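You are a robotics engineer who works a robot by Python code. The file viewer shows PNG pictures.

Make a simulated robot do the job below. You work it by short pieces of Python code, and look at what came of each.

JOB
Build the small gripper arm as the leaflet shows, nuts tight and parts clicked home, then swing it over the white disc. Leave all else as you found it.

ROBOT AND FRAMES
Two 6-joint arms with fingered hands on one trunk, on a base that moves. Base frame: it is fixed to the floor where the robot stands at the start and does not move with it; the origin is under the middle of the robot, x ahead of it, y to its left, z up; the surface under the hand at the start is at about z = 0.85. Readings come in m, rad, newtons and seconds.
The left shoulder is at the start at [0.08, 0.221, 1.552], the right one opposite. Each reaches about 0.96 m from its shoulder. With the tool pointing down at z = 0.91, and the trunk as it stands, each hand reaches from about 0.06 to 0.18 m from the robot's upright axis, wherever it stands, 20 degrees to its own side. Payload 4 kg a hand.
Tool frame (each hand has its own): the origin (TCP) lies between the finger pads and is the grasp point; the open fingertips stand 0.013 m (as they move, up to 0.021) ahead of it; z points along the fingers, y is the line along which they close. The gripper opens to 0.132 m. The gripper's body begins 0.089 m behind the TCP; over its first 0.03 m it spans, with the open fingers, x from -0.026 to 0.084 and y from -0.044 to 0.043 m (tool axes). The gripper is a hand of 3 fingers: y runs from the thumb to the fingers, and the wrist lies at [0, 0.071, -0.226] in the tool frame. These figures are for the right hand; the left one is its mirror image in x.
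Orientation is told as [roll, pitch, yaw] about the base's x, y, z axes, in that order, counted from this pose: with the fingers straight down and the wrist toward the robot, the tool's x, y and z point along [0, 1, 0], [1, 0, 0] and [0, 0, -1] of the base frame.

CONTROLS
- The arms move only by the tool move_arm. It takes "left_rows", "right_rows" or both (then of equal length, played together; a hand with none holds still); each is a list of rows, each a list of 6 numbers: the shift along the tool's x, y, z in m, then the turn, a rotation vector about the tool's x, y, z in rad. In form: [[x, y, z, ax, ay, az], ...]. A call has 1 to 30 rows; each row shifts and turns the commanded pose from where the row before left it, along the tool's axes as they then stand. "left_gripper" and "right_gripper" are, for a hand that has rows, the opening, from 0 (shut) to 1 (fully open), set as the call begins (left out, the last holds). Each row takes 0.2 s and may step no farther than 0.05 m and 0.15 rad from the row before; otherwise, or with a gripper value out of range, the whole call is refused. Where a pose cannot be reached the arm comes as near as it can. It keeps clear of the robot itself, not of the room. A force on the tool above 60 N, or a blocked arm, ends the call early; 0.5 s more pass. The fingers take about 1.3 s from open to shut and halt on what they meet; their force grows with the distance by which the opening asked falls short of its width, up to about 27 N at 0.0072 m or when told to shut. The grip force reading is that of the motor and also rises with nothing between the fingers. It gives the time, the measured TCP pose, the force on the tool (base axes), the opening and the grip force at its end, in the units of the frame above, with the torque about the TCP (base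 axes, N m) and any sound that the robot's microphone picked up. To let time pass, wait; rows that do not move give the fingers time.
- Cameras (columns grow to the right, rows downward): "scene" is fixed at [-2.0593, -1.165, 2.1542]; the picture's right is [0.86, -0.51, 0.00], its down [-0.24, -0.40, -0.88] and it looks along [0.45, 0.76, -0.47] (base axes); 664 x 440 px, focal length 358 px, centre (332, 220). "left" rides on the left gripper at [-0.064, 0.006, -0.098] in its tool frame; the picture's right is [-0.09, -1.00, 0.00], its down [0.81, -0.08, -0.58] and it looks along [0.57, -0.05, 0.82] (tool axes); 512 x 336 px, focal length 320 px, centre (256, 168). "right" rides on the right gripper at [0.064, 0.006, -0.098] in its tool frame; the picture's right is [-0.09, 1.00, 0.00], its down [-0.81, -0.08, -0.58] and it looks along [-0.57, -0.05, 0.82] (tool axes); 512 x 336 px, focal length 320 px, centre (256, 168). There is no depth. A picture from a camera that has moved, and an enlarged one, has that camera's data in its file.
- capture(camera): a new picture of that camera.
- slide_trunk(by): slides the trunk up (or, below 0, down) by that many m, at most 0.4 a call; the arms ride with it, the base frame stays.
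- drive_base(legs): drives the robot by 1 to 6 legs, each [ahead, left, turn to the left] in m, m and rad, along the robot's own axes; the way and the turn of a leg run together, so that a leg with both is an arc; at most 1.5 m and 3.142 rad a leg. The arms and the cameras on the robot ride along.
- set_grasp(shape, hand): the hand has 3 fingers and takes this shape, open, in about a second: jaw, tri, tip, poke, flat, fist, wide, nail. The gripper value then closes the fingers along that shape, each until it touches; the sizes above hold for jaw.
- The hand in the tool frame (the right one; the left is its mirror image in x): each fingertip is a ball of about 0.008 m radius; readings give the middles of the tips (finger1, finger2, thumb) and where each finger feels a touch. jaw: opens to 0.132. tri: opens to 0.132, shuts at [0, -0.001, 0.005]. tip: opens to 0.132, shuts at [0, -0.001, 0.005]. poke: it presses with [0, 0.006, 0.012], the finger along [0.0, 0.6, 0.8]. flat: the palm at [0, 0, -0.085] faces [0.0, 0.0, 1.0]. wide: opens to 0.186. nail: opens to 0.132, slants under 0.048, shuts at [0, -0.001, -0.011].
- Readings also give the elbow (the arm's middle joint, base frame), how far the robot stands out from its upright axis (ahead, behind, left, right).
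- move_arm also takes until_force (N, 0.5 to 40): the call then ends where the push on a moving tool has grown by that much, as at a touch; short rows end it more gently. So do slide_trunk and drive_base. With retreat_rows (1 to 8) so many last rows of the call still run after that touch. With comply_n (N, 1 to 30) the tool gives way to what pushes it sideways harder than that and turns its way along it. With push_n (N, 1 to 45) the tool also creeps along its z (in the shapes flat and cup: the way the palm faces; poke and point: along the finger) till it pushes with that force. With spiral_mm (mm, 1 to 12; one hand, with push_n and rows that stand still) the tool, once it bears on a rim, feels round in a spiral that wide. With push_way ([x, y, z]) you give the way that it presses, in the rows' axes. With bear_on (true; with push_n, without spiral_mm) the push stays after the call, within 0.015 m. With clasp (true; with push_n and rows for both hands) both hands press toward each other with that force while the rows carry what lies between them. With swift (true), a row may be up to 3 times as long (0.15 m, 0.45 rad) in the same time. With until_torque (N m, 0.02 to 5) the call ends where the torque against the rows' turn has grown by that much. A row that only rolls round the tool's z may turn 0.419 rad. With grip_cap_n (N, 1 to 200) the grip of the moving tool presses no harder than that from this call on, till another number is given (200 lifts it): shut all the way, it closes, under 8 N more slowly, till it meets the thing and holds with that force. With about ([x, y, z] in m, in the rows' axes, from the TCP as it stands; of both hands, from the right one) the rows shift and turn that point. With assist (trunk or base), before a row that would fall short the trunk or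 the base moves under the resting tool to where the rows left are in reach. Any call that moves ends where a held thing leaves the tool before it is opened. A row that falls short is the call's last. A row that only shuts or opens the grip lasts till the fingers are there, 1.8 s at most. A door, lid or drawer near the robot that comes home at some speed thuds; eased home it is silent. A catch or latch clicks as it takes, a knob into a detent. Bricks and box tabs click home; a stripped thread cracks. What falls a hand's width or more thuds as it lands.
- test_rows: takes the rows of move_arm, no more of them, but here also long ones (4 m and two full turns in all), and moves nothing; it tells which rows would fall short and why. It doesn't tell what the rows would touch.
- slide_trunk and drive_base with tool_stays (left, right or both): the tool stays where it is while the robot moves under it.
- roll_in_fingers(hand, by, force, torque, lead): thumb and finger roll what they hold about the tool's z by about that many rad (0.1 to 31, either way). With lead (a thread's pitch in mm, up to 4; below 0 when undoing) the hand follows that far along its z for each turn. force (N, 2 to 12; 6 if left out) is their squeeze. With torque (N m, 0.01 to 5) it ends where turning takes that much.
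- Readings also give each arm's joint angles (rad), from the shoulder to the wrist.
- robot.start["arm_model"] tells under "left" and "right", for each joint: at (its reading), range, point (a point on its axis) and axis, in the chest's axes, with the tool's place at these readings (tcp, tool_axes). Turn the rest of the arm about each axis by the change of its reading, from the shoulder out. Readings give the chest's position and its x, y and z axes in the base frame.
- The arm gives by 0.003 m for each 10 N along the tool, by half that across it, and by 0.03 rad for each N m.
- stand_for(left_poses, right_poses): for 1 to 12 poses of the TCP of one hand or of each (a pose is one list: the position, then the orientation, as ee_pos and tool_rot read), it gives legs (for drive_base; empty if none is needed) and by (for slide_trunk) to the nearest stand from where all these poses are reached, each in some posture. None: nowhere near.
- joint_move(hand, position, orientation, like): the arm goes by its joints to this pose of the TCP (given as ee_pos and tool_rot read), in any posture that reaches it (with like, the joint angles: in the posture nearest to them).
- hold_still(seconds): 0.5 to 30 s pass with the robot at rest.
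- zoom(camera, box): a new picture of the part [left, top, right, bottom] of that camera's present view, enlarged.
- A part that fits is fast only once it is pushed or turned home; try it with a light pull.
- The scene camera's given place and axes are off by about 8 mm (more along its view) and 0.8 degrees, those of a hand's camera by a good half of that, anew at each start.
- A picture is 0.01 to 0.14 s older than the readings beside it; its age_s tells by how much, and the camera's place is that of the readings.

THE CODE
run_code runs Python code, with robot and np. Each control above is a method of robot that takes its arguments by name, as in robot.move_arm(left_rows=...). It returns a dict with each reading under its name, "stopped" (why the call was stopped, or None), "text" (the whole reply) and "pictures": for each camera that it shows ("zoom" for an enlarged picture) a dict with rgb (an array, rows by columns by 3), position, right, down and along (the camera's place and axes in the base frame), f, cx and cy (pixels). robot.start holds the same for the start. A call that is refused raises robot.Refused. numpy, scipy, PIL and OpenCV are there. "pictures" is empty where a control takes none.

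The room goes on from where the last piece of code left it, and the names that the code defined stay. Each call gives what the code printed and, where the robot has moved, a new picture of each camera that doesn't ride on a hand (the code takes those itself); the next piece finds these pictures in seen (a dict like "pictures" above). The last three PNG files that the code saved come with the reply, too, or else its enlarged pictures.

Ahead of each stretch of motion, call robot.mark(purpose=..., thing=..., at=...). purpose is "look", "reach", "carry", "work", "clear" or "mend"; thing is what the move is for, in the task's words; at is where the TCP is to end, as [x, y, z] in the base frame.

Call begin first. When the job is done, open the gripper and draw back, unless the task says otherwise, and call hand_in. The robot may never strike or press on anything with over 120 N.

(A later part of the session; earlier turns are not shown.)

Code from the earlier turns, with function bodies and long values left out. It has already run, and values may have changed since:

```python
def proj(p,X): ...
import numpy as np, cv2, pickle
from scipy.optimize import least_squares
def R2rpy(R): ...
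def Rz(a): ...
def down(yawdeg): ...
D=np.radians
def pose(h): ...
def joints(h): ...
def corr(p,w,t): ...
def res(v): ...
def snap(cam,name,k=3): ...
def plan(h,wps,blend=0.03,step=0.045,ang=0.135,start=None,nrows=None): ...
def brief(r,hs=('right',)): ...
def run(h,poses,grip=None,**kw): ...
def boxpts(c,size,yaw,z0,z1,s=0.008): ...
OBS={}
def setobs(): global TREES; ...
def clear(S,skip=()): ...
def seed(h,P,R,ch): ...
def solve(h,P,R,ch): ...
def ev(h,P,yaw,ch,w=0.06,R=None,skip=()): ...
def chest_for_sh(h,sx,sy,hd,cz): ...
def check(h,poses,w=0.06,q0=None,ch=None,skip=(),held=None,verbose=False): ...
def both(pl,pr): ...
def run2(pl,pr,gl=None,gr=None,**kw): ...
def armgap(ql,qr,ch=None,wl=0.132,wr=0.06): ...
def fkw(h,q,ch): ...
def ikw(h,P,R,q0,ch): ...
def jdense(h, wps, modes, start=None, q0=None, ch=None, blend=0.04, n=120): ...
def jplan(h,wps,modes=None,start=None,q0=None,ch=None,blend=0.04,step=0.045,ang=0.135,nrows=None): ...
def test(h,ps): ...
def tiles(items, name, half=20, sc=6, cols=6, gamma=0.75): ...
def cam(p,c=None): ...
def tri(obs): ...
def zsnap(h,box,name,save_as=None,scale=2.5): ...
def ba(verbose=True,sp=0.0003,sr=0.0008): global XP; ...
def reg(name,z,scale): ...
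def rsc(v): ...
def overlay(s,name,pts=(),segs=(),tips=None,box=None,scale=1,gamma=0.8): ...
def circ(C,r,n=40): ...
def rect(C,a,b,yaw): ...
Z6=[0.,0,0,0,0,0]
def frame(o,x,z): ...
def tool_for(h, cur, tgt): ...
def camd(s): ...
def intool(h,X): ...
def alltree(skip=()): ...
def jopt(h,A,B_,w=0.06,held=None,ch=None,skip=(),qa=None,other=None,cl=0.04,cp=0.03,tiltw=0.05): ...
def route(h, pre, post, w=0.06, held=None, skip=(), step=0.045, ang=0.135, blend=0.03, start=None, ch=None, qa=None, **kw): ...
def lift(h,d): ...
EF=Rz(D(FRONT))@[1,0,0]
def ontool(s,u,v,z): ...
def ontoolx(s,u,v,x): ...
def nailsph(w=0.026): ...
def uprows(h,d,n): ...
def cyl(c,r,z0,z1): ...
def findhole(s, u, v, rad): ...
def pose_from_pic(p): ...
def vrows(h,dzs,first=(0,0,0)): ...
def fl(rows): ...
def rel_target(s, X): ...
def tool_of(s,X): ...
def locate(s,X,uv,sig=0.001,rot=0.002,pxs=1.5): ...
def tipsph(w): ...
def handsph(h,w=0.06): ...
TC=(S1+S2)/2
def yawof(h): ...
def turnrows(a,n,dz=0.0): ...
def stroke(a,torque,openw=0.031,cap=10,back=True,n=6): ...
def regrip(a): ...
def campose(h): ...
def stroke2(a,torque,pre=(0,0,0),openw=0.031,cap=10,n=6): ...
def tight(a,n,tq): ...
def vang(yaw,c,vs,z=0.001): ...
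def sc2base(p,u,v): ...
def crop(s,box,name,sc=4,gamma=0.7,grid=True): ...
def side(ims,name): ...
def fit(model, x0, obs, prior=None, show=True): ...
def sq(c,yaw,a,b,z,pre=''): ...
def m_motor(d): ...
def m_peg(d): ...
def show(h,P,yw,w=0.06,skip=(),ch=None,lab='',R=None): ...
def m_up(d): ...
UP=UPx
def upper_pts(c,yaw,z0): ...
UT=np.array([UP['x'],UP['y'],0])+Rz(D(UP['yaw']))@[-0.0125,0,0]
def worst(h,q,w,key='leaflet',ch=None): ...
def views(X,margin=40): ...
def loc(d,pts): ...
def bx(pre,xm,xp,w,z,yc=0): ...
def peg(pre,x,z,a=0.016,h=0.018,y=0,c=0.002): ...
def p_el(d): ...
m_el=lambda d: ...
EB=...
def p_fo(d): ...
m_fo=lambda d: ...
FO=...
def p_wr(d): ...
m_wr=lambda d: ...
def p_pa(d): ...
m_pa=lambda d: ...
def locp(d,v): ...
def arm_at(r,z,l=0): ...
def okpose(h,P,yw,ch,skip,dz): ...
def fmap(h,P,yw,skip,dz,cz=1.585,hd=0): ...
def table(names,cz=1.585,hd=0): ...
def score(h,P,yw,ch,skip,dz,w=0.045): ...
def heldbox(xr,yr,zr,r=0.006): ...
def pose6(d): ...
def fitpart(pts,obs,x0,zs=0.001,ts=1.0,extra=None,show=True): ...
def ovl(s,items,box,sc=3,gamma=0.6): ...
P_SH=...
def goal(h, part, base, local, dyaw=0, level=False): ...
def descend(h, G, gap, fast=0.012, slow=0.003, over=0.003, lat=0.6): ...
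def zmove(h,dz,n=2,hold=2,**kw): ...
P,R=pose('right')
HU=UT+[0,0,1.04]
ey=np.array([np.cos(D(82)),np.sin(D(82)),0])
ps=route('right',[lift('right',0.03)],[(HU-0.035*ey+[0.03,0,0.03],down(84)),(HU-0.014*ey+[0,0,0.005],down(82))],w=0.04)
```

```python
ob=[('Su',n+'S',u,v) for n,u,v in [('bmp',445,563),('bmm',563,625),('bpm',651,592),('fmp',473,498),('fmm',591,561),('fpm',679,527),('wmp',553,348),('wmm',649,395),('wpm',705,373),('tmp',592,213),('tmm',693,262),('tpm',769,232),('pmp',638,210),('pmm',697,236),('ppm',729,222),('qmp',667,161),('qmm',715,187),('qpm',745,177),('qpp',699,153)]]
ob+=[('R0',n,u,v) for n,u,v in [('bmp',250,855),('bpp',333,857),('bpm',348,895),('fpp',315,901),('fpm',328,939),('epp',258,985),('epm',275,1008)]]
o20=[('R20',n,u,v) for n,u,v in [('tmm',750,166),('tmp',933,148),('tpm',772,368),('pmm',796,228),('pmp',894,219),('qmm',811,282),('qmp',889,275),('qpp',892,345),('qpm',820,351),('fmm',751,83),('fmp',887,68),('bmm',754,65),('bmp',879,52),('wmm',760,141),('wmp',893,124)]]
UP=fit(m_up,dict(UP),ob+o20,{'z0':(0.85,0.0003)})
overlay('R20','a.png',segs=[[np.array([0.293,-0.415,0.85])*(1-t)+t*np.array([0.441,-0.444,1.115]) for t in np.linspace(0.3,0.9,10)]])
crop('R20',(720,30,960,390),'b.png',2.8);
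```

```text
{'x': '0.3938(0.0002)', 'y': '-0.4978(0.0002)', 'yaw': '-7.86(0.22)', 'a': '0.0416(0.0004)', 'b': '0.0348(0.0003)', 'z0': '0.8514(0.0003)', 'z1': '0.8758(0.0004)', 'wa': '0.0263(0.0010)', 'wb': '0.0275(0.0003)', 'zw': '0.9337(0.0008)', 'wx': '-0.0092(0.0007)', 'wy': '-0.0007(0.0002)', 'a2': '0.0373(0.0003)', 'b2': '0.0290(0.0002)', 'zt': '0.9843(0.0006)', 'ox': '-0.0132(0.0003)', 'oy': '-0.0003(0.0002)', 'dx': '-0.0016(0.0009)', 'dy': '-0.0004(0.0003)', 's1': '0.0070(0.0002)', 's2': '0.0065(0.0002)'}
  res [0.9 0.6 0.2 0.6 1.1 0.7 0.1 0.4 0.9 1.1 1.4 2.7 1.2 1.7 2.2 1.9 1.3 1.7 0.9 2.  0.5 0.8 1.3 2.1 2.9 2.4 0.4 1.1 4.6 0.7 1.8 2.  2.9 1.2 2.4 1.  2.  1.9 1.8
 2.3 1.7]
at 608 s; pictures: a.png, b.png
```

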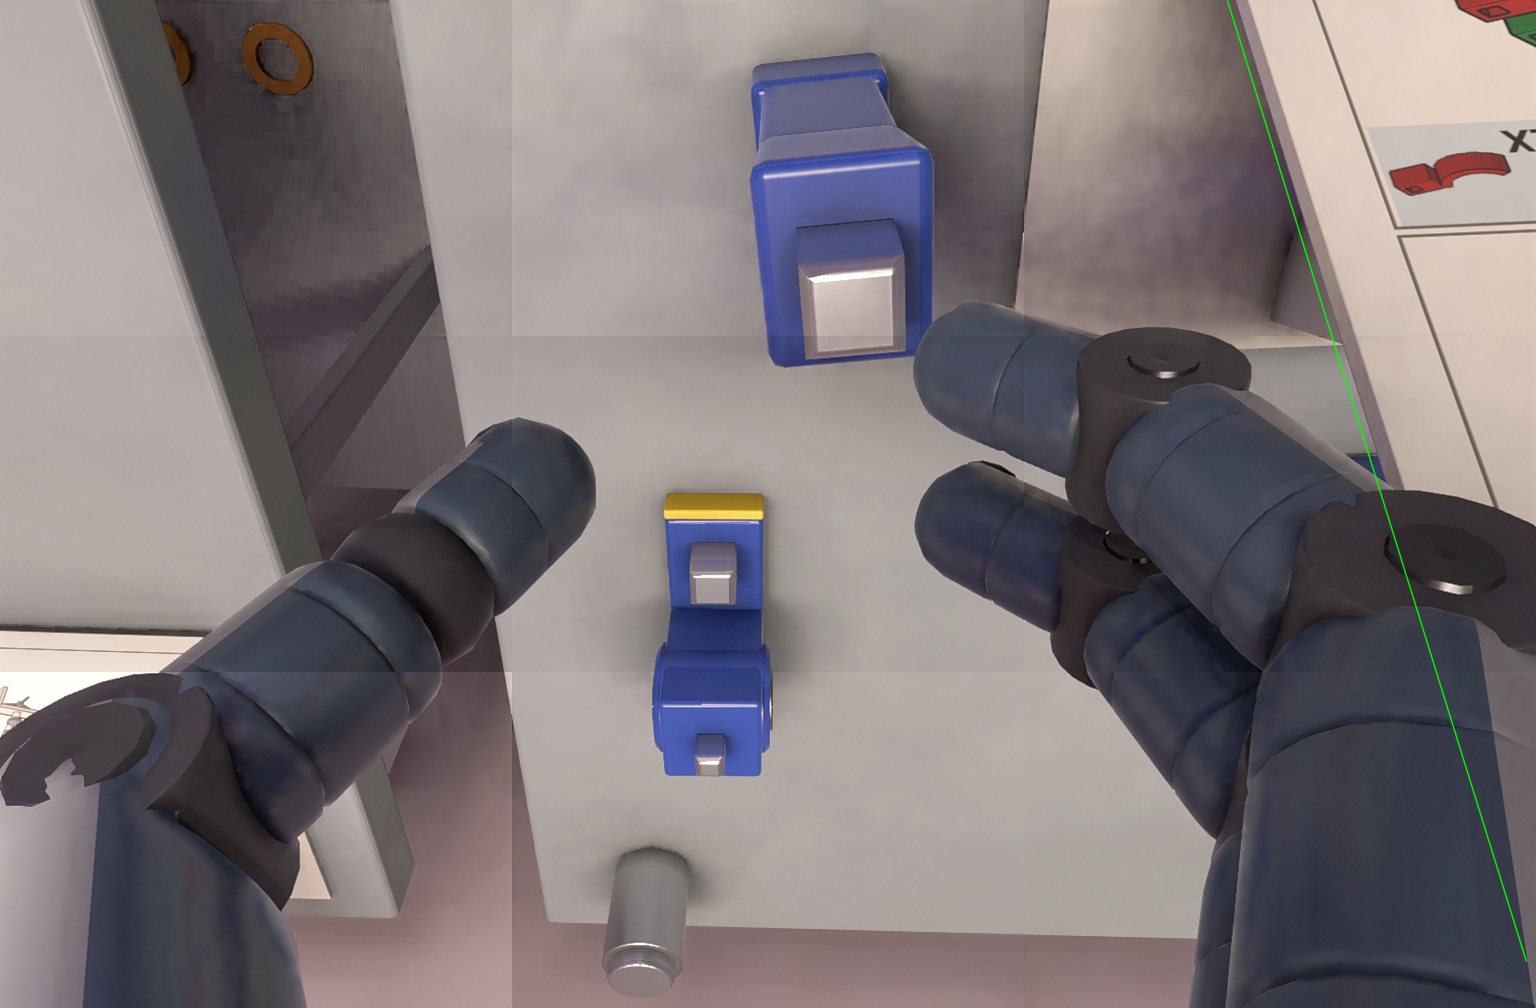

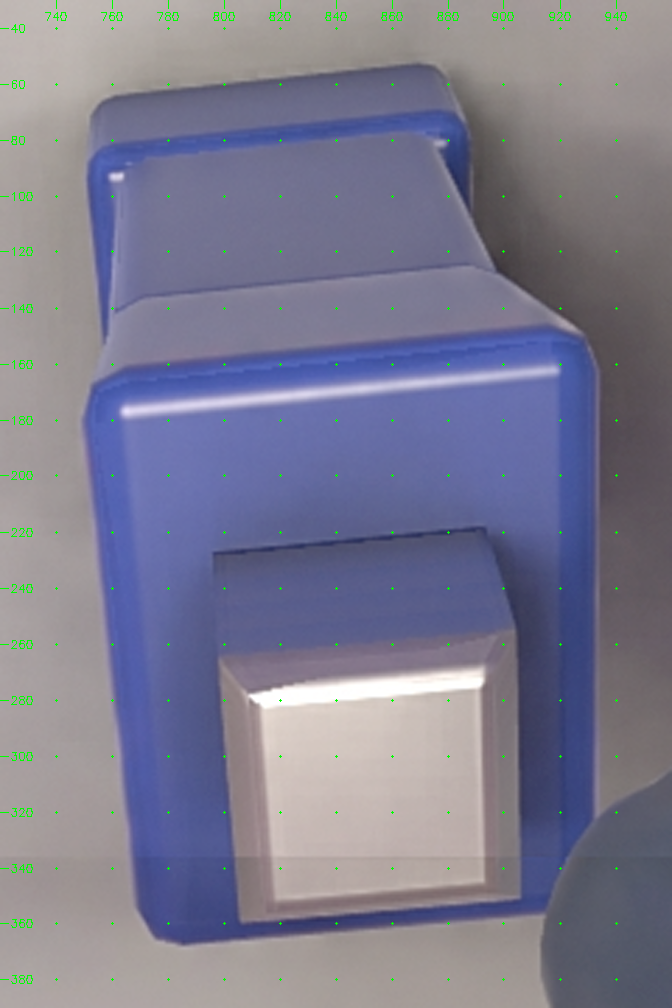

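```python
uy=UP['yaw']; UT=np.array([UP['x'],UP['y'],0])+Rz(D(uy))@[-0.0124,-0.0003,0]; Rg=down(uy+90); G=UT+[0,0,0.977]
ps=plan('right',[(G+[0,0,0.042],Rg),(G,Rg)],blend=0.01,step=0.015)
check('right',ps,0.041,skip=('upper',)); test('right',ps)
r=run('right',ps)
snap('right','R21');
```

```text
right: 6 rows, ikerr 0.0000, margin 0.40 @0, clear 0.008 leaflet @3, dq 0.04
  test: every row is in reach
  > right joints allow a turn about the tool's z of: [1.047, -0.524]
 t=609.7 right pos [0.3788, -0.4969, 0.9777] rpy [ 0.1 -0.2 82.2] F [0.9, -0.2, -0.1] M [0.02, 0.03, -0.01] w 0.0407 gf 0.0
at 610 s; pictures: scene, R21.png
```

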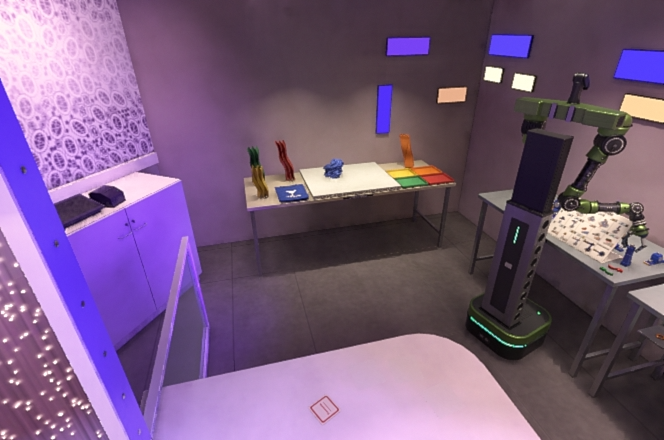

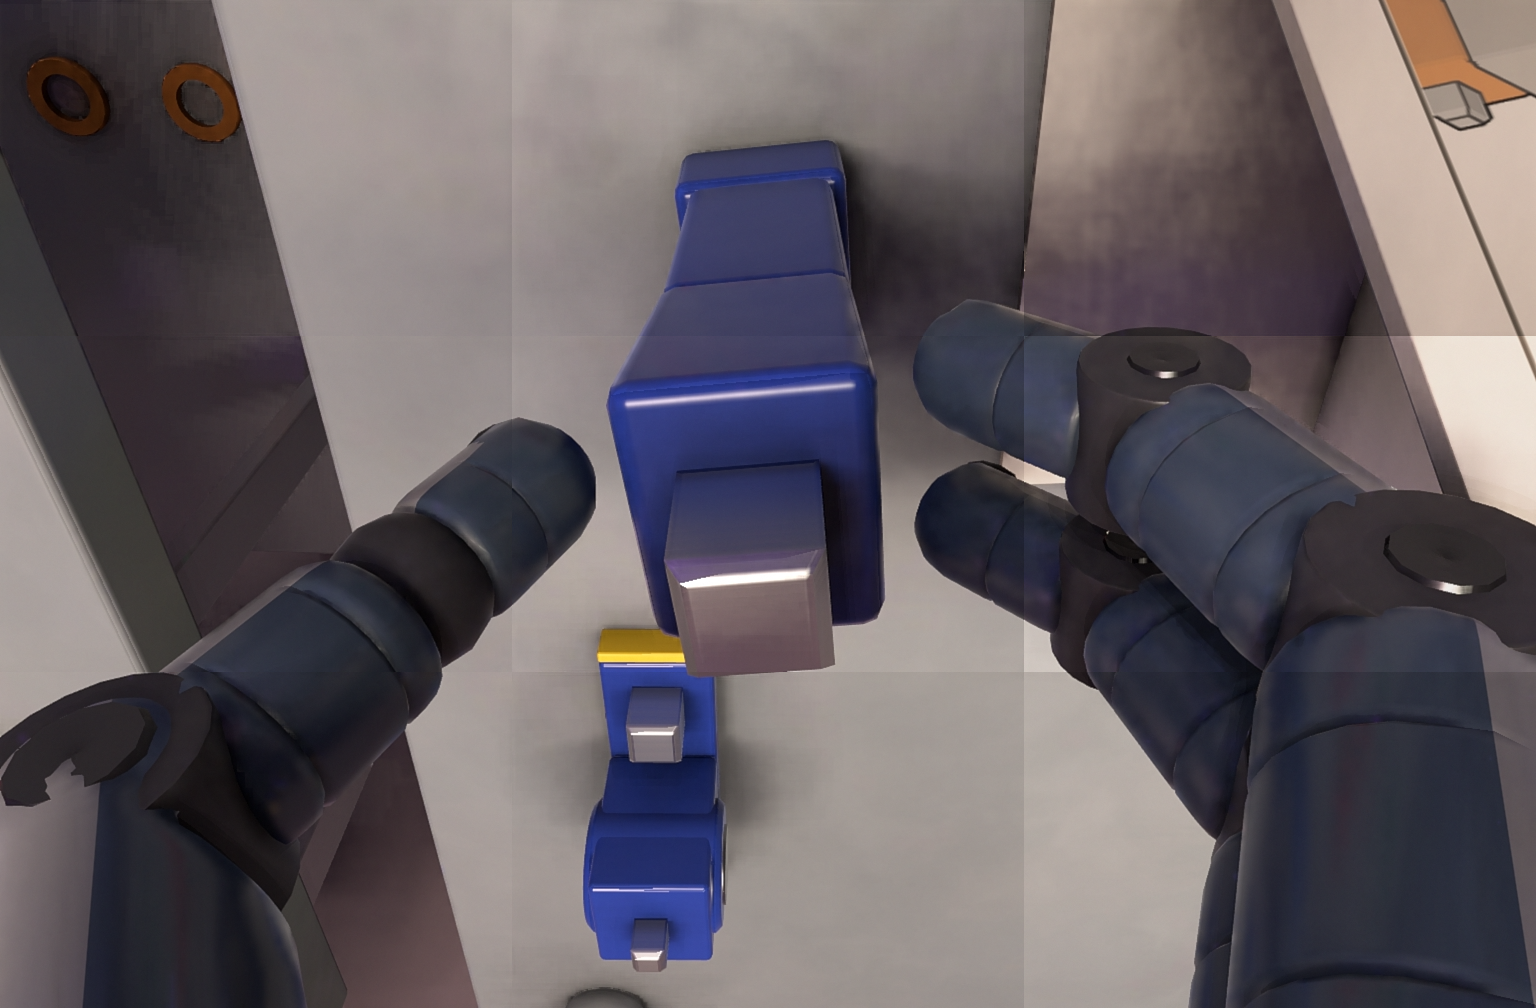

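```python
o21=[('R21',n+'S',u,v) for n,u,v in [('tmm',607,392),('tmp',877,368),('tpp',885,621),('pmm',678,473),('pmp',820,461),('qmm',684,587),('qmp',807,577),('fmm',676,186),('fmp',845,171),('bmm',682,155),('bmp',838,139),('wmm',666,290),('wmp',850,274)]]
ob2=[o for o in ob if o[0]=='R0']
UP2=fit(m_up,dict(UP),o20+o21,{'z0':(0.8514,0.0003),'a':(0.042,0.0003),'wa':(0.0265,0.0005),'s1':(0.007,0.001),'s2':(0.007,0.001)})
c=np.array([UP2['x']+UP2['dx'],UP2['y']+UP2['dy'],0])+Rz(D(UP2['yaw']))@[UP2['ox']+0.0008,UP2['oy'],0]; c[2]=0.972
t=intool('right',c); print(t)
```

```text
{'x': '0.3943(0.0002)', 'y': '-0.4978(0.0001)', 'yaw': '-7.78(0.14)', 'a': '0.0420(0.0003)', 'b': '0.0351(0.0002)', 'z0': '0.8514(0.0003)', 'z1': '0.8742(0.0007)', 'wa': '0.0265(0.0005)', 'wb': '0.0291(0.0004)', 'zw': '0.9301(0.0017)', 'wx': '-0.0083(0.0007)', 'wy': '-0.0000(0.0002)', 'a2': '0.0378(0.0003)', 'b2': '0.0294(0.0002)', 'zt': '0.9824(0.0004)', 'ox': '-0.0129(0.0003)', 'oy': '-0.0003(0.0001)', 'dx': '-0.0016(0.0001)', 'dy': '0.0007(0.0001)', 's1': '0.0070(0.0010)', 's2': '0.0070(0.0010)'}
  res [0.5 1.1 4.9 0.2 2.5 2.1 2.2 0.9 2.2 0.9 1.7 1.2 0.5 1.1 6.3 3.6 2.1 9.8 2.2 0.6 5.  1.5 0.7 1.5 1.4 0.6 0.8 1.7]
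[-0.0016  0.0014  0.0057]
at 610 s; pictures: none, as the robot has not moved
```

```python
r=brief(robot.move_arm(right_rows=[[-0.0016,0.0008,0.0,0,0,0],Z6,Z6],right_gripper=0.0,grip_cap_n=200)); print(r['right_fingertips'])
snap('right','R22');
```

```text
> right joints allow a turn about the tool's z of: [1.047, -0.524]
 t=610.8 right pos [0.3817, -0.4953, 0.9775] rpy [ 0.1 -0.2 82.2] F [-0.4, 0.1, -0.1] M [0.05, -0.03, 0.0] w 0.0265 gf 26.7
    {'right_mean force': [-0.05, -0.02, 0.12], 'right_touch': [[0.0122, 0.0161, 0.0045], [-0.0116, 0.0163, 0.0047], [0.0004, -0.0139, 0.0032]]}
[[0.0123, 0.0206, 0.0055], [-0.0124, 0.0211, 0.006], [0.0002, -0.0194, 0.0031]]
at 611 s; pictures: scene, R22.png
```

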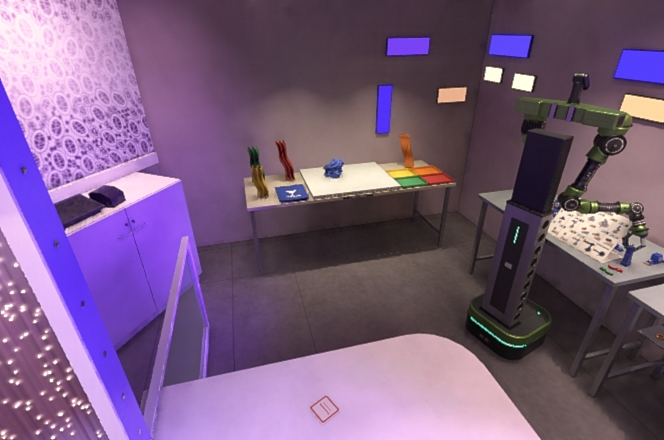

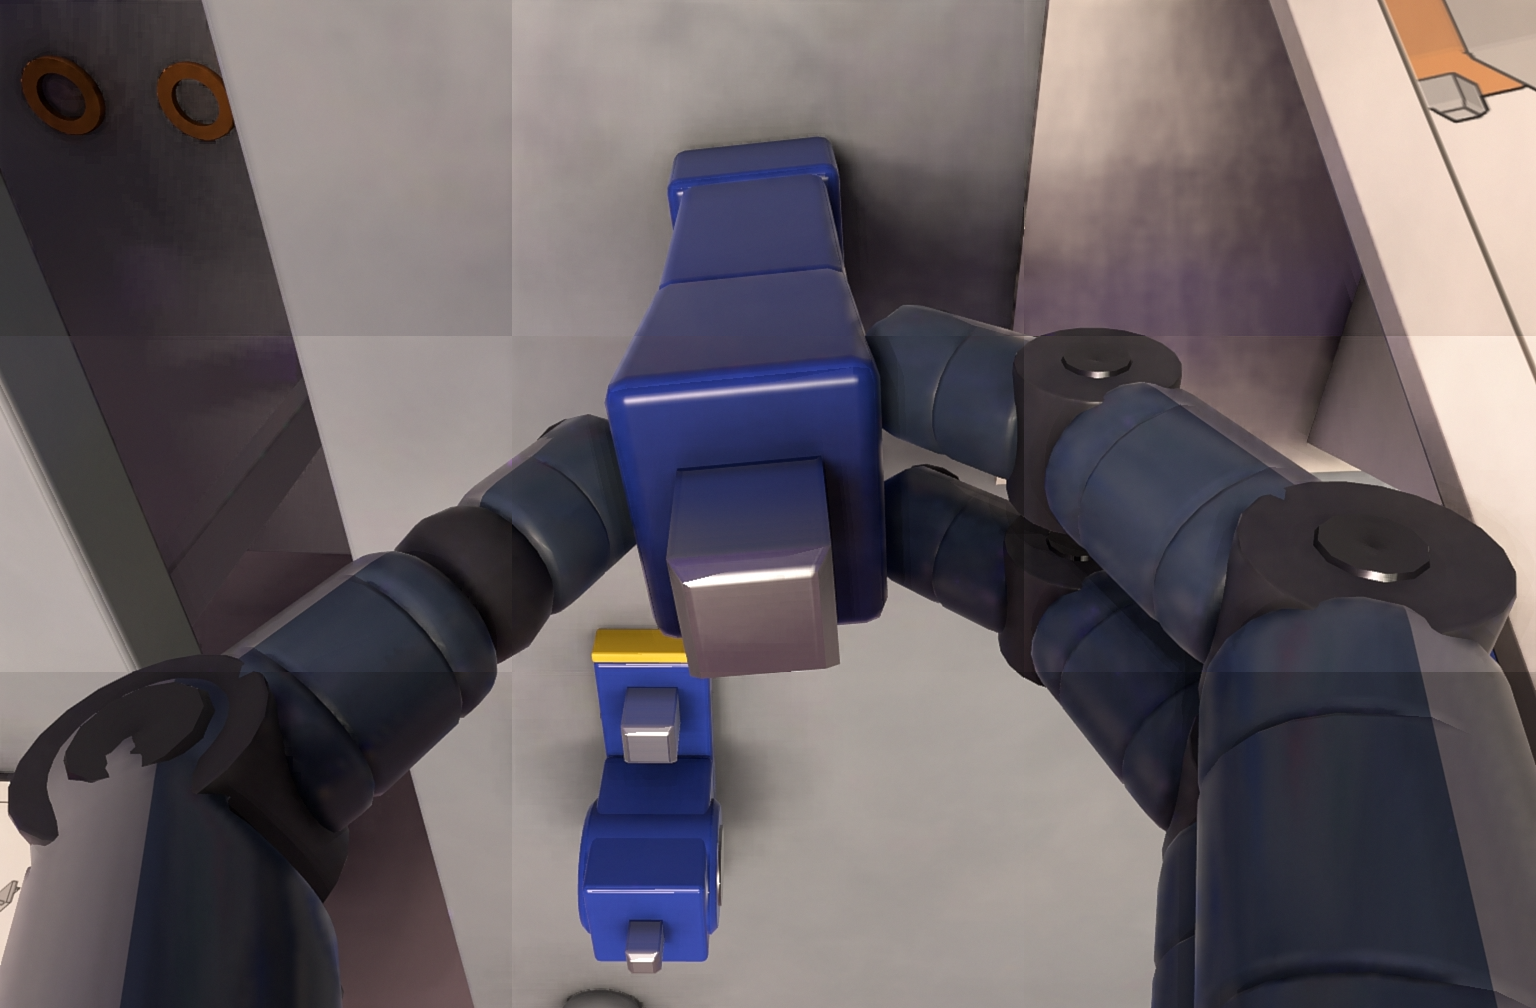

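```python
OBS.pop('upper',None)
OBS['elbow']=np.vstack([boxpts(locp(EB,(0.003,0,0)),(0.128,0.036),EB['yaw'],0.85,0.861),boxpts(locp(EB,(0,0,0)),(0.04,0.043),EB['yaw'],0.86,0.91),boxpts(locp(EB,(0,0,0)),(0.009,0.009),EB['yaw'],0.91,0.924),boxpts(locp(EB,(0.045,0,0)),(0.016,0.016),EB['yaw'],0.86,0.879),boxpts(locp(EB,(-0.044,0,0)),(0.016,0.016),EB['yaw'],0.86,0.879)])
OBS['fore']=np.vstack([boxpts(locp(FO,(0.0575,0,0)),(0.115,0.032),FO['yaw'],0.85,0.888),boxpts(locp(FO,(0.133,0,0)),(0.035,0.029),FO['yaw'],0.85,0.879)]); setobs()
held=np.vstack([np.c_[np.linspace(0,-0.012,9),np.zeros(9),np.linspace(-0.005,0.11,9),np.full(9,0.022)],heldbox((-0.0335,0.0085),(-0.0175,0.0175),(0.1,0.127))])
P,R=pose('right'); Hh=arm_at(-0.0125,1.145)
ps=route('right',[(P+[0,0,0.025]-0.004*ey,R),(P+[0.005,0,0.07]-0.025*ey,R)],[(Hh-0.05*EF+[0,0,0.005],down(162)),(Hh,down(164.4))],w=0.027,held=held,step=0.04,cl=0.05)
q=check('right',ps,0.027,held=held,verbose=True); test('right',ps); print(armgap(joints('left'),q))
```

```text
0 [ 0.3816 -0.5005  1.0003] [ 0.76 -0.37  0.    2.08 -0.57 -1.31 -2.16] m0.49 c0.017 leaflet e0.0000
1 [ 0.3868 -0.5166  1.0347] [ 0.79 -0.31  0.    2.14 -0.54 -1.38 -2.26] m0.43 c0.032 leaflet e0.0000
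2 [ 0.4188 -0.5333  1.0437] [ 0.77 -0.21  0.    2.09 -0.51 -1.42 -2.33] m0.48 c0.044 leaflet e0.0000
3 [ 0.4575 -0.534   1.0454] [ 0.7  -0.14  0.    2.02 -0.49 -1.43 -2.37] m0.54 c0.046 leaflet e0.0000
4 [ 0.4932 -0.5199  1.0514] [ 0.62 -0.09  0.    1.99 -0.48 -1.46 -2.39] m0.55 c0.046 leaflet e0.0000
5 [ 0.5229 -0.4958  1.0586] [ 0.52 -0.06  0.    1.99 -0.48 -1.48 -2.39] m0.52 c0.055 leaflet e0.0000
6 [ 0.5468 -0.466   1.0661] [ 0.42 -0.04  0.    1.99 -0.49 -1.51 -2.39] m0.50 c0.060 leaflet e0.0000
7 [ 0.5657 -0.4326  1.0733] [ 0.32 -0.03  0.    2.   -0.5  -1.54 -2.38] m0.47 c0.063 fore e0.0000
8 [ 0.5802 -0.3971  1.0803] [ 0.22 -0.03  0.    2.02 -0.51 -1.56 -2.36] m0.44 c0.063 fore e0.0000
9 [ 0.5909 -0.3602  1.0869] [ 0.12 -0.03  0.    2.03 -0.52 -1.59 -2.34] m0.42 c0.070 fore e0.0000
10 [ 0.5985 -0.3224  1.0931] [ 0.02 -0.02  0.    2.05 -0.54 -1.61 -2.33] m0.39 c0.076 fore e0.0000
11 [ 0.6038 -0.2842  1.0989] [-0.08 -0.01  0.    2.06 -0.55 -1.63 -2.31] m0.37 c0.081 fore e0.0000
12 [ 0.6075 -0.2457  1.1041] [-0.18  0.    0.    2.06 -0.56 -1.65 -2.29] m0.35 c0.083 leaflet e0.0000
13 [ 0.6105 -0.2071  1.1088] [-0.28  0.02  0.    2.05 -0.58 -1.67 -2.27] m0.34 c0.078 leaflet e0.0000
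14 [ 0.6137 -0.1684  1.1131] [-0.37  0.05  0.    2.03 -0.59 -1.68 -2.26] m0.33 c0.074 leaflet e0.0000
15 [ 0.6181 -0.1298  1.117 ] [-0.45  0.09  0.    1.99 -0.59 -1.68 -2.25] m0.32 c0.072 leaflet e0.0000
16 [ 0.6242 -0.0915  1.121 ] [-0.53  0.14  0.    1.94 -0.6  -1.68 -2.24] m0.33 c0.071 leaflet e0.0000
17 [ 0.6329 -0.0538  1.1256] [-0.59  0.2   0.    1.87 -0.6  -1.67 -2.24] m0.34 c0.074 leaflet e0.0000
18 [ 0.6444 -0.017   1.1316] [-0.64  0.27  0.    1.79 -0.6  -1.66 -2.24] m0.35 c0.056 motor e0.0000
19 [0.659  0.0183 1.1396] [-0.67  0.36  0.    1.69 -0.59 -1.64 -2.26] m0.37 c0.047 motor e0.0000
20 [0.6748 0.0532 1.1468] [-0.7   0.44  0.    1.58 -0.58 -1.61 -2.26] m0.40 c0.042 shoulder e0.0000
21 [0.6855 0.0845 1.1467] [-0.73  0.51  0.    1.46 -0.58 -1.57 -2.24] m0.44 c0.031 shoulder e0.0000
22 [0.6903 0.1013 1.145 ] [-0.75  0.55  0.    1.39 -0.58 -1.54 -2.22] m0.47 c0.028 shoulder e0.0000
right: 23 rows, ikerr 0.0000, margin 0.32 @15, clear 0.017 leaflet @0, dq 0.12
  test: every row is in reach
0.08342459285850218
at 611 s; pictures: scene
```

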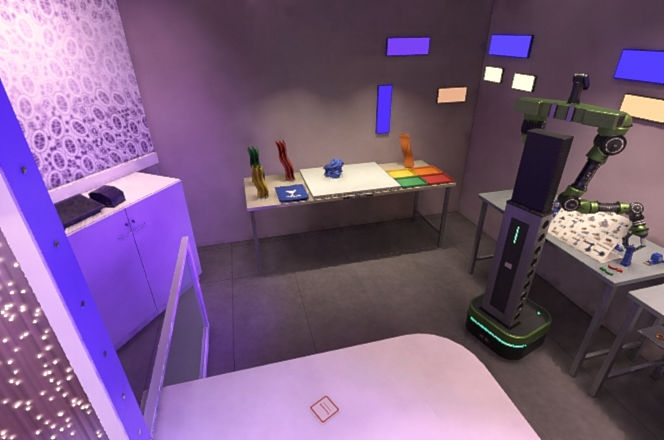

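```python
robot.mark(purpose='carry',thing='upper arm',at=[float(Hh[0]),float(Hh[1]),1.095])
r=run('right',ps)
snap('right','R23'); snap('left','L8');
```

```text
> right joints allow a turn about the tool's z of: [0.873, -0.698]
 t=616.2 right pos [0.6951, 0.1005, 1.1414] rpy [  0.1  -0.2 164.2] F [0.9, 0.4, -2.0] M [-0.01, 0.01, 0.0] w 0.0266 gf 26.9
    {'right_touch': [[0.0115, 0.016, 0.006], [-0.0123, 0.0149, 0.0052], [0.0003, -0.0152, 0.0033]]}
at 616 s; pictures: scene, R23.png, L8.png
```

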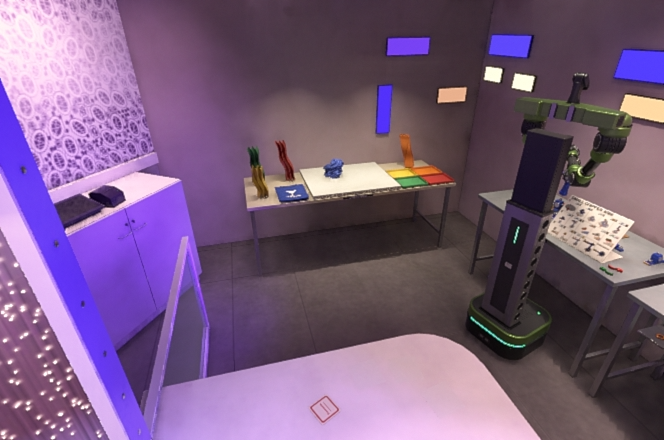

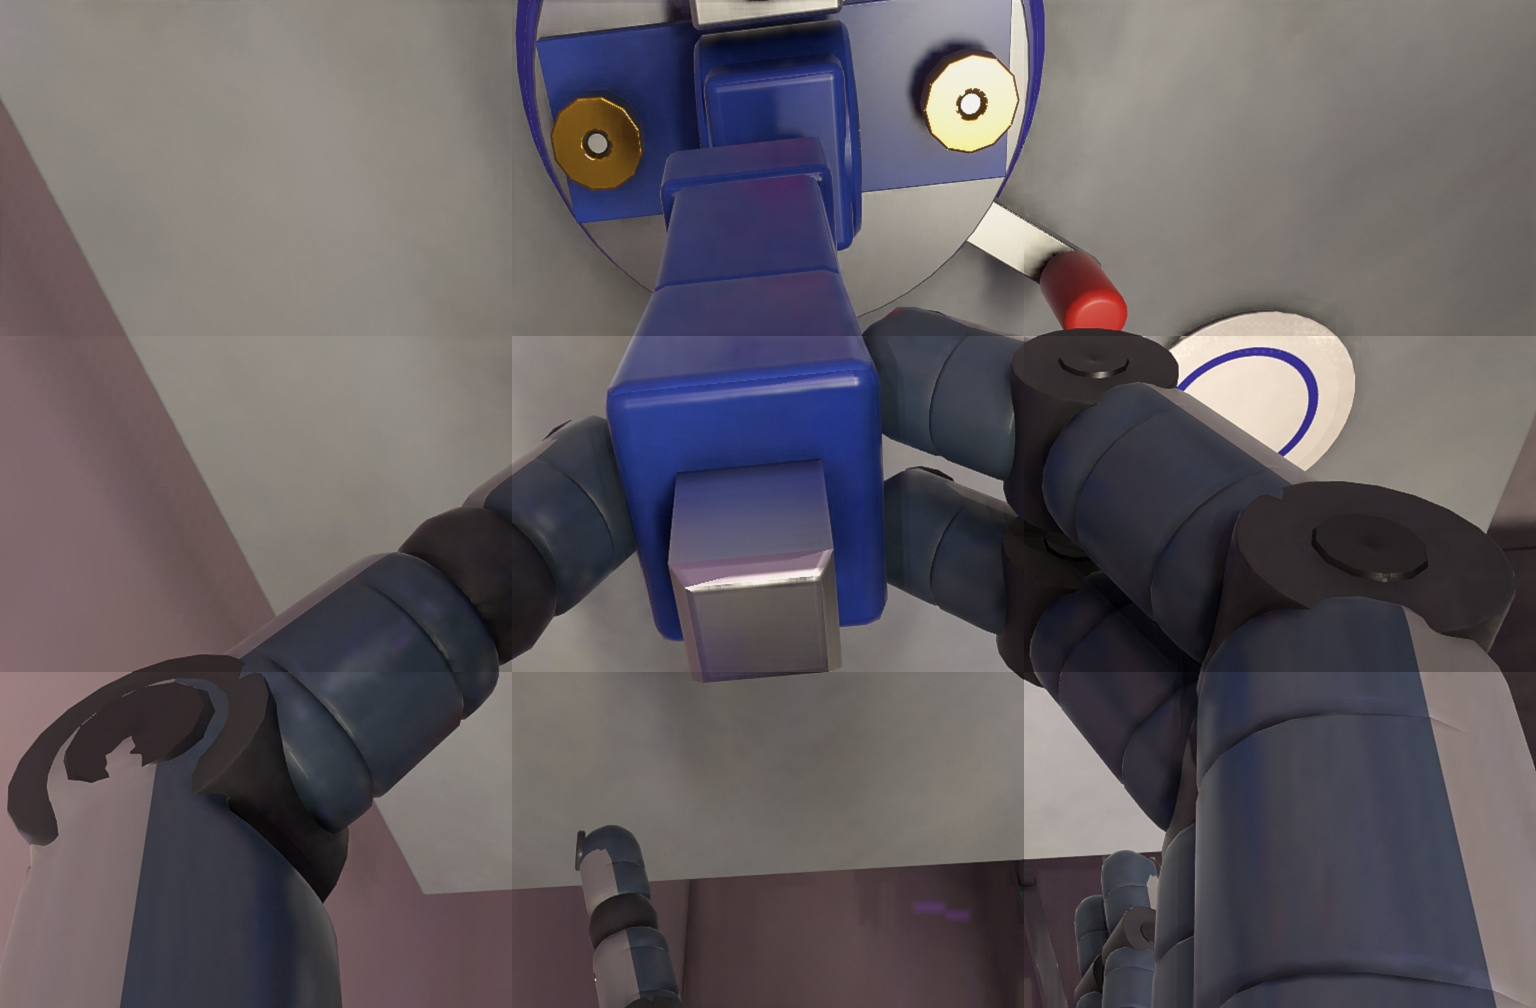

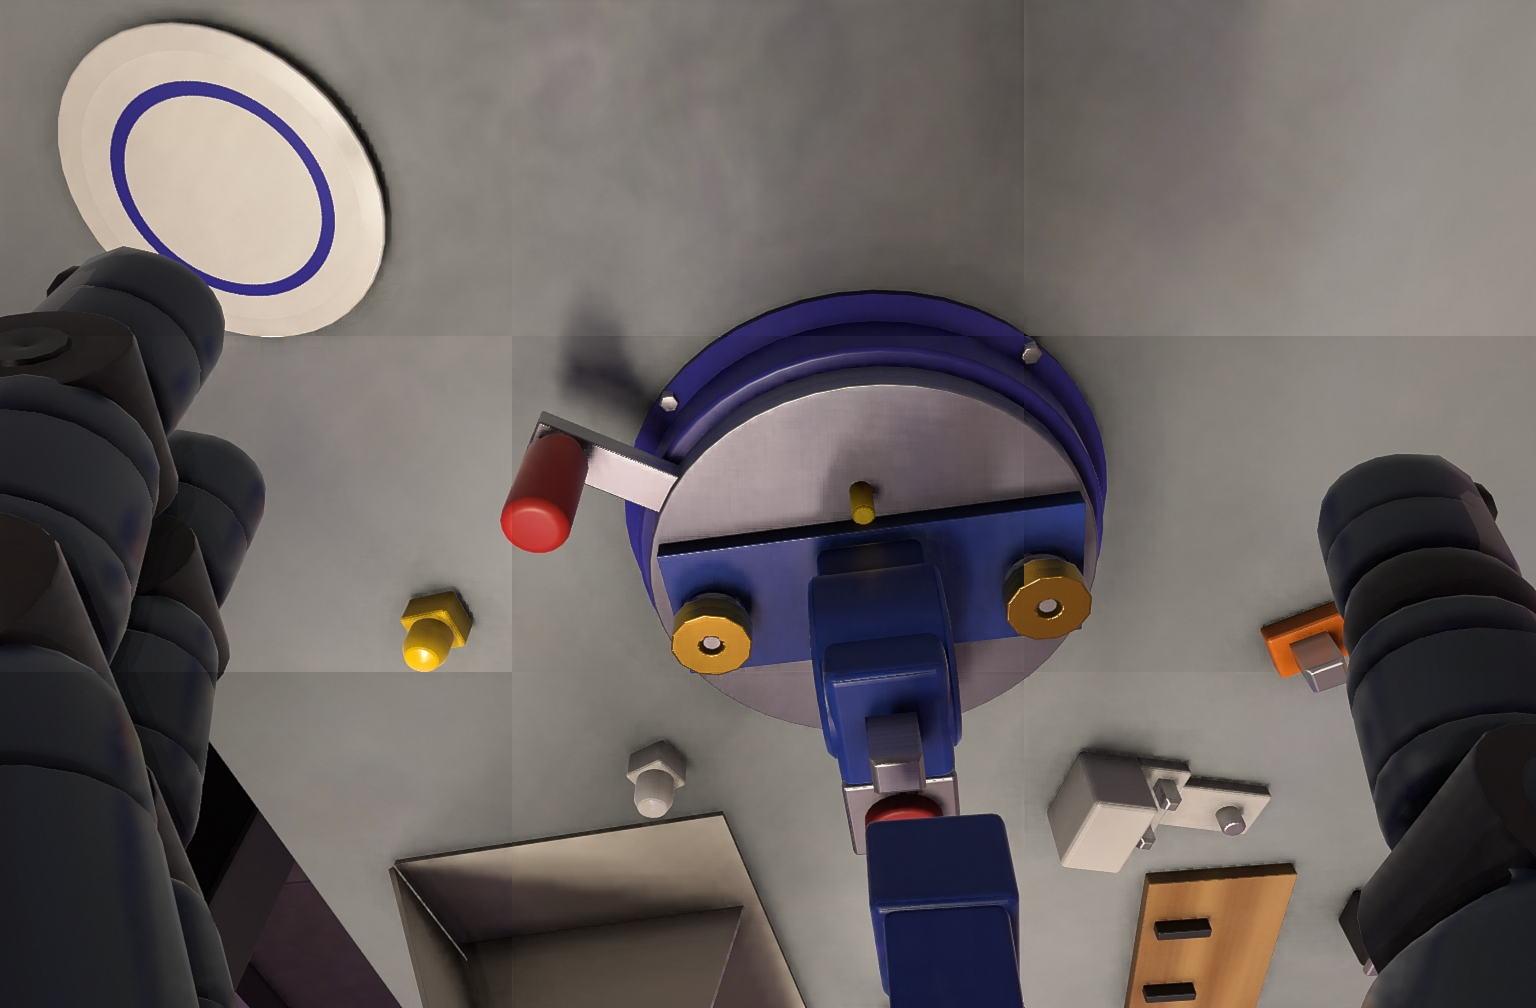

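```python
def jfit(bpts,bobs,b0,ppts,pobs,p0,ref,zs=0.002,ts=2.0,bts=0.25,cs=(0.005,0.003),extra=None):
    # base part, held part, and a pose correction for each picture other than those in ref
    sn=sorted({o[0] for o in bobs+pobs}); oth=[s for s in sn if s not in ref]; cams={s:cam(s) for s in sn}
    K=['x','y','z','yaw','ta','tb']; vb=[b0.get(k,0) for k in K]; vp=[p0.get(k,0) for k in K]
    extra=extra or {}; ek=list(extra)
    def un(v): return dict(zip(K,v[:6])),dict(zip(K,v[6:12])),v[12:12+6*len(oth)].reshape(-1,6),dict(zip(ek,v[12+6*len(oth):]))
    def rs(v):
        b,p,c,e=un(v); cc=dict(cams)
        for s,d in zip(oth,c): cc[s]=corr(cams[s],d[:3],d[3:])
        out=[]
        for pts,obs,d in ((bpts,bobs,b),(ppts,pobs,p)):
            o,R=pose6(d); Q=pts(e) if callable(pts) else pts
            for s,n,u,w in obs: out+=list((proj(cc[s],o+R@np.array(Q[n],float))-[u,w])*(960/cc[s]['f'])**0.5)
        out+=[(b['z']-b0['z'])/0.0015,b['ta']/bts,b['tb']/bts,(p['z']-p0['z'])/zs,(p['ta']-vp[4])/ts,(p['tb']-vp[5])/ts]
        for s,d in zip(oth,c):
            k=4 if s[0]=='S' else 1; out+=list(d[:3]/cs[0])+list(d[3:]/cs[1]/k)
        out+=[(e[k]-extra[k][0])/extra[k][1] for k in ek]
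        return np.array(out)
    v0=np.r_[vb,vp,np.zeros(6*len(oth)),[extra[k][0] for k in ek]]
    s=least_squares(rs,v0,x_scale=np.r_[[.001,.001,.001,.3,.3,.3]*2,[0.001]*(6*len(oth)+len(ek))],loss='soft_l1',f_scale=1.5)
    b,p,c,e=un(s.x); n=len(bobs)+len(pobs); res=np.linalg.norm(s.fun[:2*n].reshape(-1,2),axis=1)
    cov=np.linalg.pinv(s.jac.T@s.jac); Jd=np.zeros((3,len(v0))); Jd[:,6:9]=np.eye(3); Jd[:,:3]=-np.eye(3)
    print('base',{k:round(float(x),4) for k,x in b.items()},np.round(res[:len(bobs)],1)); print('part',{k:round(float(x),4) for k,x in p.items()},np.round(res[len(bobs):],1))
    ob_,Rb=pose6(b); print('part in base frame',Rb.T@(pose6(p)[0]-ob_),'+-',np.sqrt(np.diag(Jd@cov@Jd.T)),'cam corr',np.round(c*1000,1),{k:round(float(x),4) for k,x in e.items()})
    return b,p,e
P_SH.update({'s1':(0,-0.06,0.024),'s2':(0,0.06,0.024),**bx('top',-0.0235,0.0235,0.036,0.074)})
P_UP={**bx('b',-0.021,0.021,0.035,0),**bx('f',-0.021,0.021,0.035,0.0235),**bx('w',-0.0085-0.0133,-0.0085+0.0133,0.029,0.081),**bx('t',-0.013-0.0188,-0.013+0.0188,0.0293,0.132),**peg('p',-0.013,0.132)}
bo=[('R23',n,u,v) for n,u,v in [('s1',597.5,143.5),('s2',971.5,103.5),('plmm',537,40),('plpm',578,223),('plpp',1005,176)]]+[('L8',n,u,v) for n,u,v in [('s2',711.5,643),('s1',1048,605.5),('plpp',658,555),('plpm',1085,502),('utpp',874,768),('utpm',917,763),('ubpp',866,719),('ubpm',916,713)]]
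po=[('R23',n,u,v) for n,u,v in [('bmm',667,154),('bmp',819,137),('fmm',661,186),('fmp',829,169),('wmm',656,291),('wmp',838,272),('tmm',606,389),('tmp',880,364),('tpp',888,624),('tpm',662,642),('pbmm',678,473),('pbmp',822,460)]]+[('L8',n,u,v) for n,u,v in [('bpp',866,823),('bpm',1002,812),('fpp',873,912),('fpm',1020,900)]]
Pn=pose('right')[0]
b,p,e=jfit(P_SH,bo,dict(x=TC[0],y=TC[1],z=0.894,yaw=74.5),P_UP,po,dict(x=0.698,y=0.113,z=Pn[2]-0.1262,yaw=74.2),['R23'])
side([ovl('R23',[(P_SH,b),(P_UP,p)],(640,20,900,310),3.2),crop('L8',(830,690,1040,940),None,3.2)],'a.png')
```

```text
base {'x': 0.6936, 'y': 0.1122, 'z': 0.8931, 'yaw': 74.5441, 'ta': 0.0694, 'tb': -0.0098} [0.6 2.4 2.4 4.  1.9 0.8 1.3 4.7 3.4 1.8 1.  2.6 0.9]
part {'x': 0.7014, 'y': 0.1107, 'z': 1.0163, 'yaw': 74.2687, 'ta': -0.4912, 'tb': -1.5579} [0.2 2.1 0.7 1.1 0.9 1.3 2.1 1.9 1.4 3.1 6.  4.8 1.3 3.2 4.8 1.1]
part in base frame [ 0.0008 -0.0078  0.1231] +- [0.0002 0.0002 0.0004] cam corr [[-5.5 -0.4 -0.8 -1.9 -0.5 -3.4]] {}
at 616 s; pictures: a.png
```

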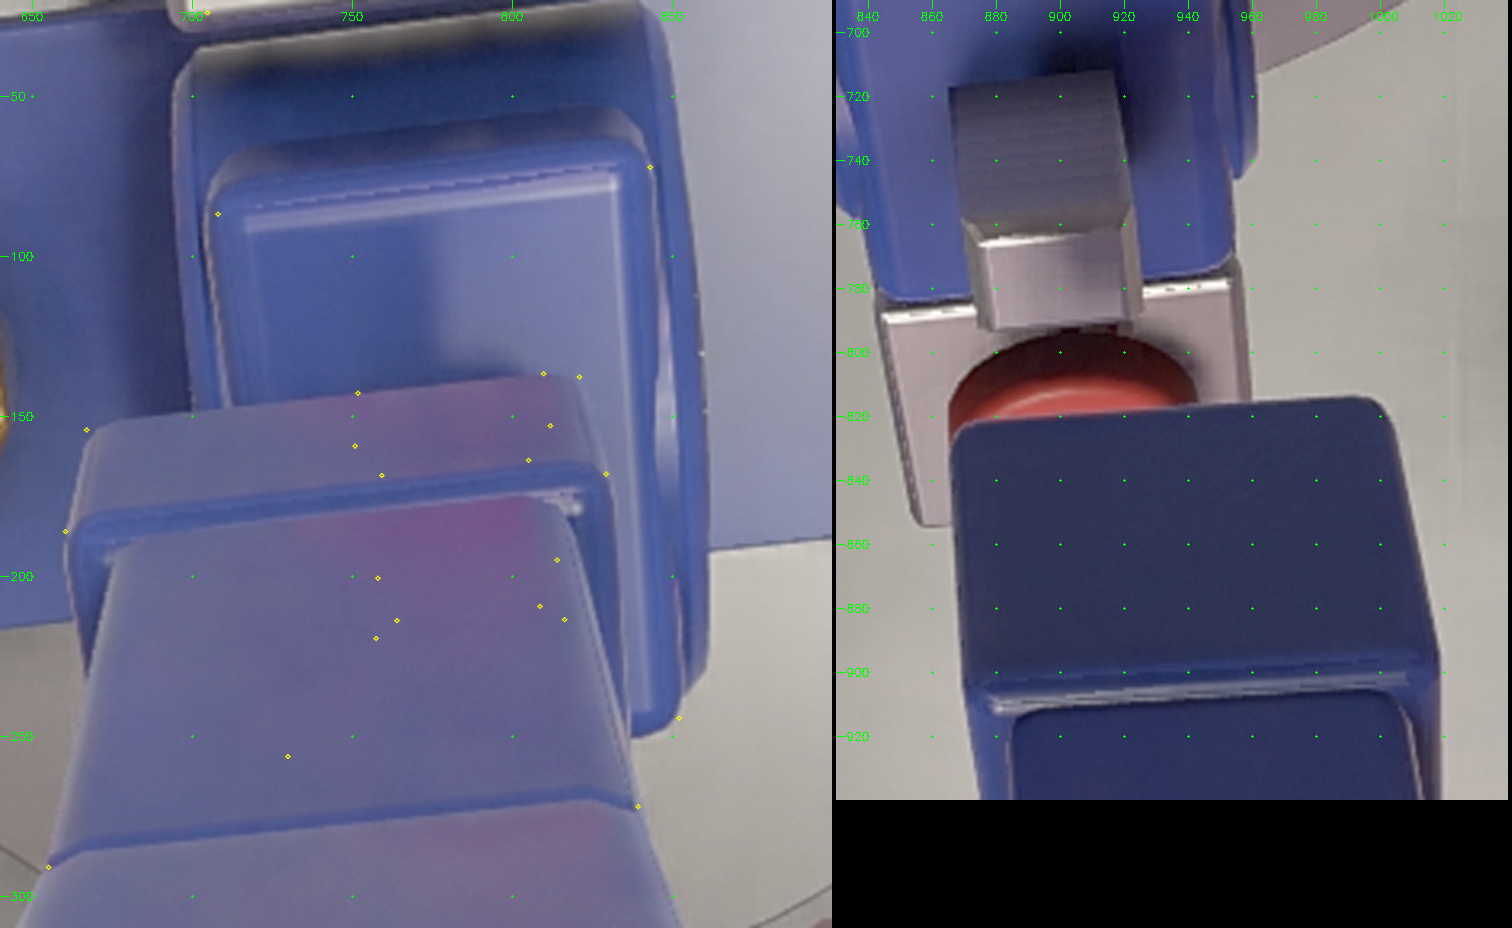

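```python
G=goal('right',p,b,(0,0,0.074),level=True); print(G[0],np.degrees(R2rpy(G[1])),pose('right')[0])
p1,p2=descend('right',G,0.024,fast=0.009,lat=0.7)
check('right',p1+p2,0.027); test('right',p1+p2)
r=run('right',p1)
snap('right','R24'); snap('left','L9')
side([crop('R24',(540,20,1040,330),None,1.8),crop('L9',(810,660,1010,900),None,3.2)],'a.png')
```

```text
[0.6908 0.1008 1.0923] [  0.0658  -1.8047 164.4859] [0.6951 0.1005 1.1414]
right: 12 rows, ikerr 0.0000, margin 0.48 @0, clear 0.092 shoulder @11, dq 0.02
  test: every row is in reach
  > right joints allow a turn about the tool's z of: [1.047, -0.698]
 t=617.8 right pos [0.6892, 0.1013, 1.1153] rpy [  0.4  -1.8 164.2] F [0.0, -0.2, -2.3] M [0.01, -0.01, -0.02] w 0.0266 gf 27.2
    {'right_touch': [[0.0125, 0.0152, 0.0049], [-0.0122, 0.015, 0.0053], [0.0002, -0.0145, 0.0029]]}
at 618 s; pictures: scene, R24.png, L9.png, a.png
```

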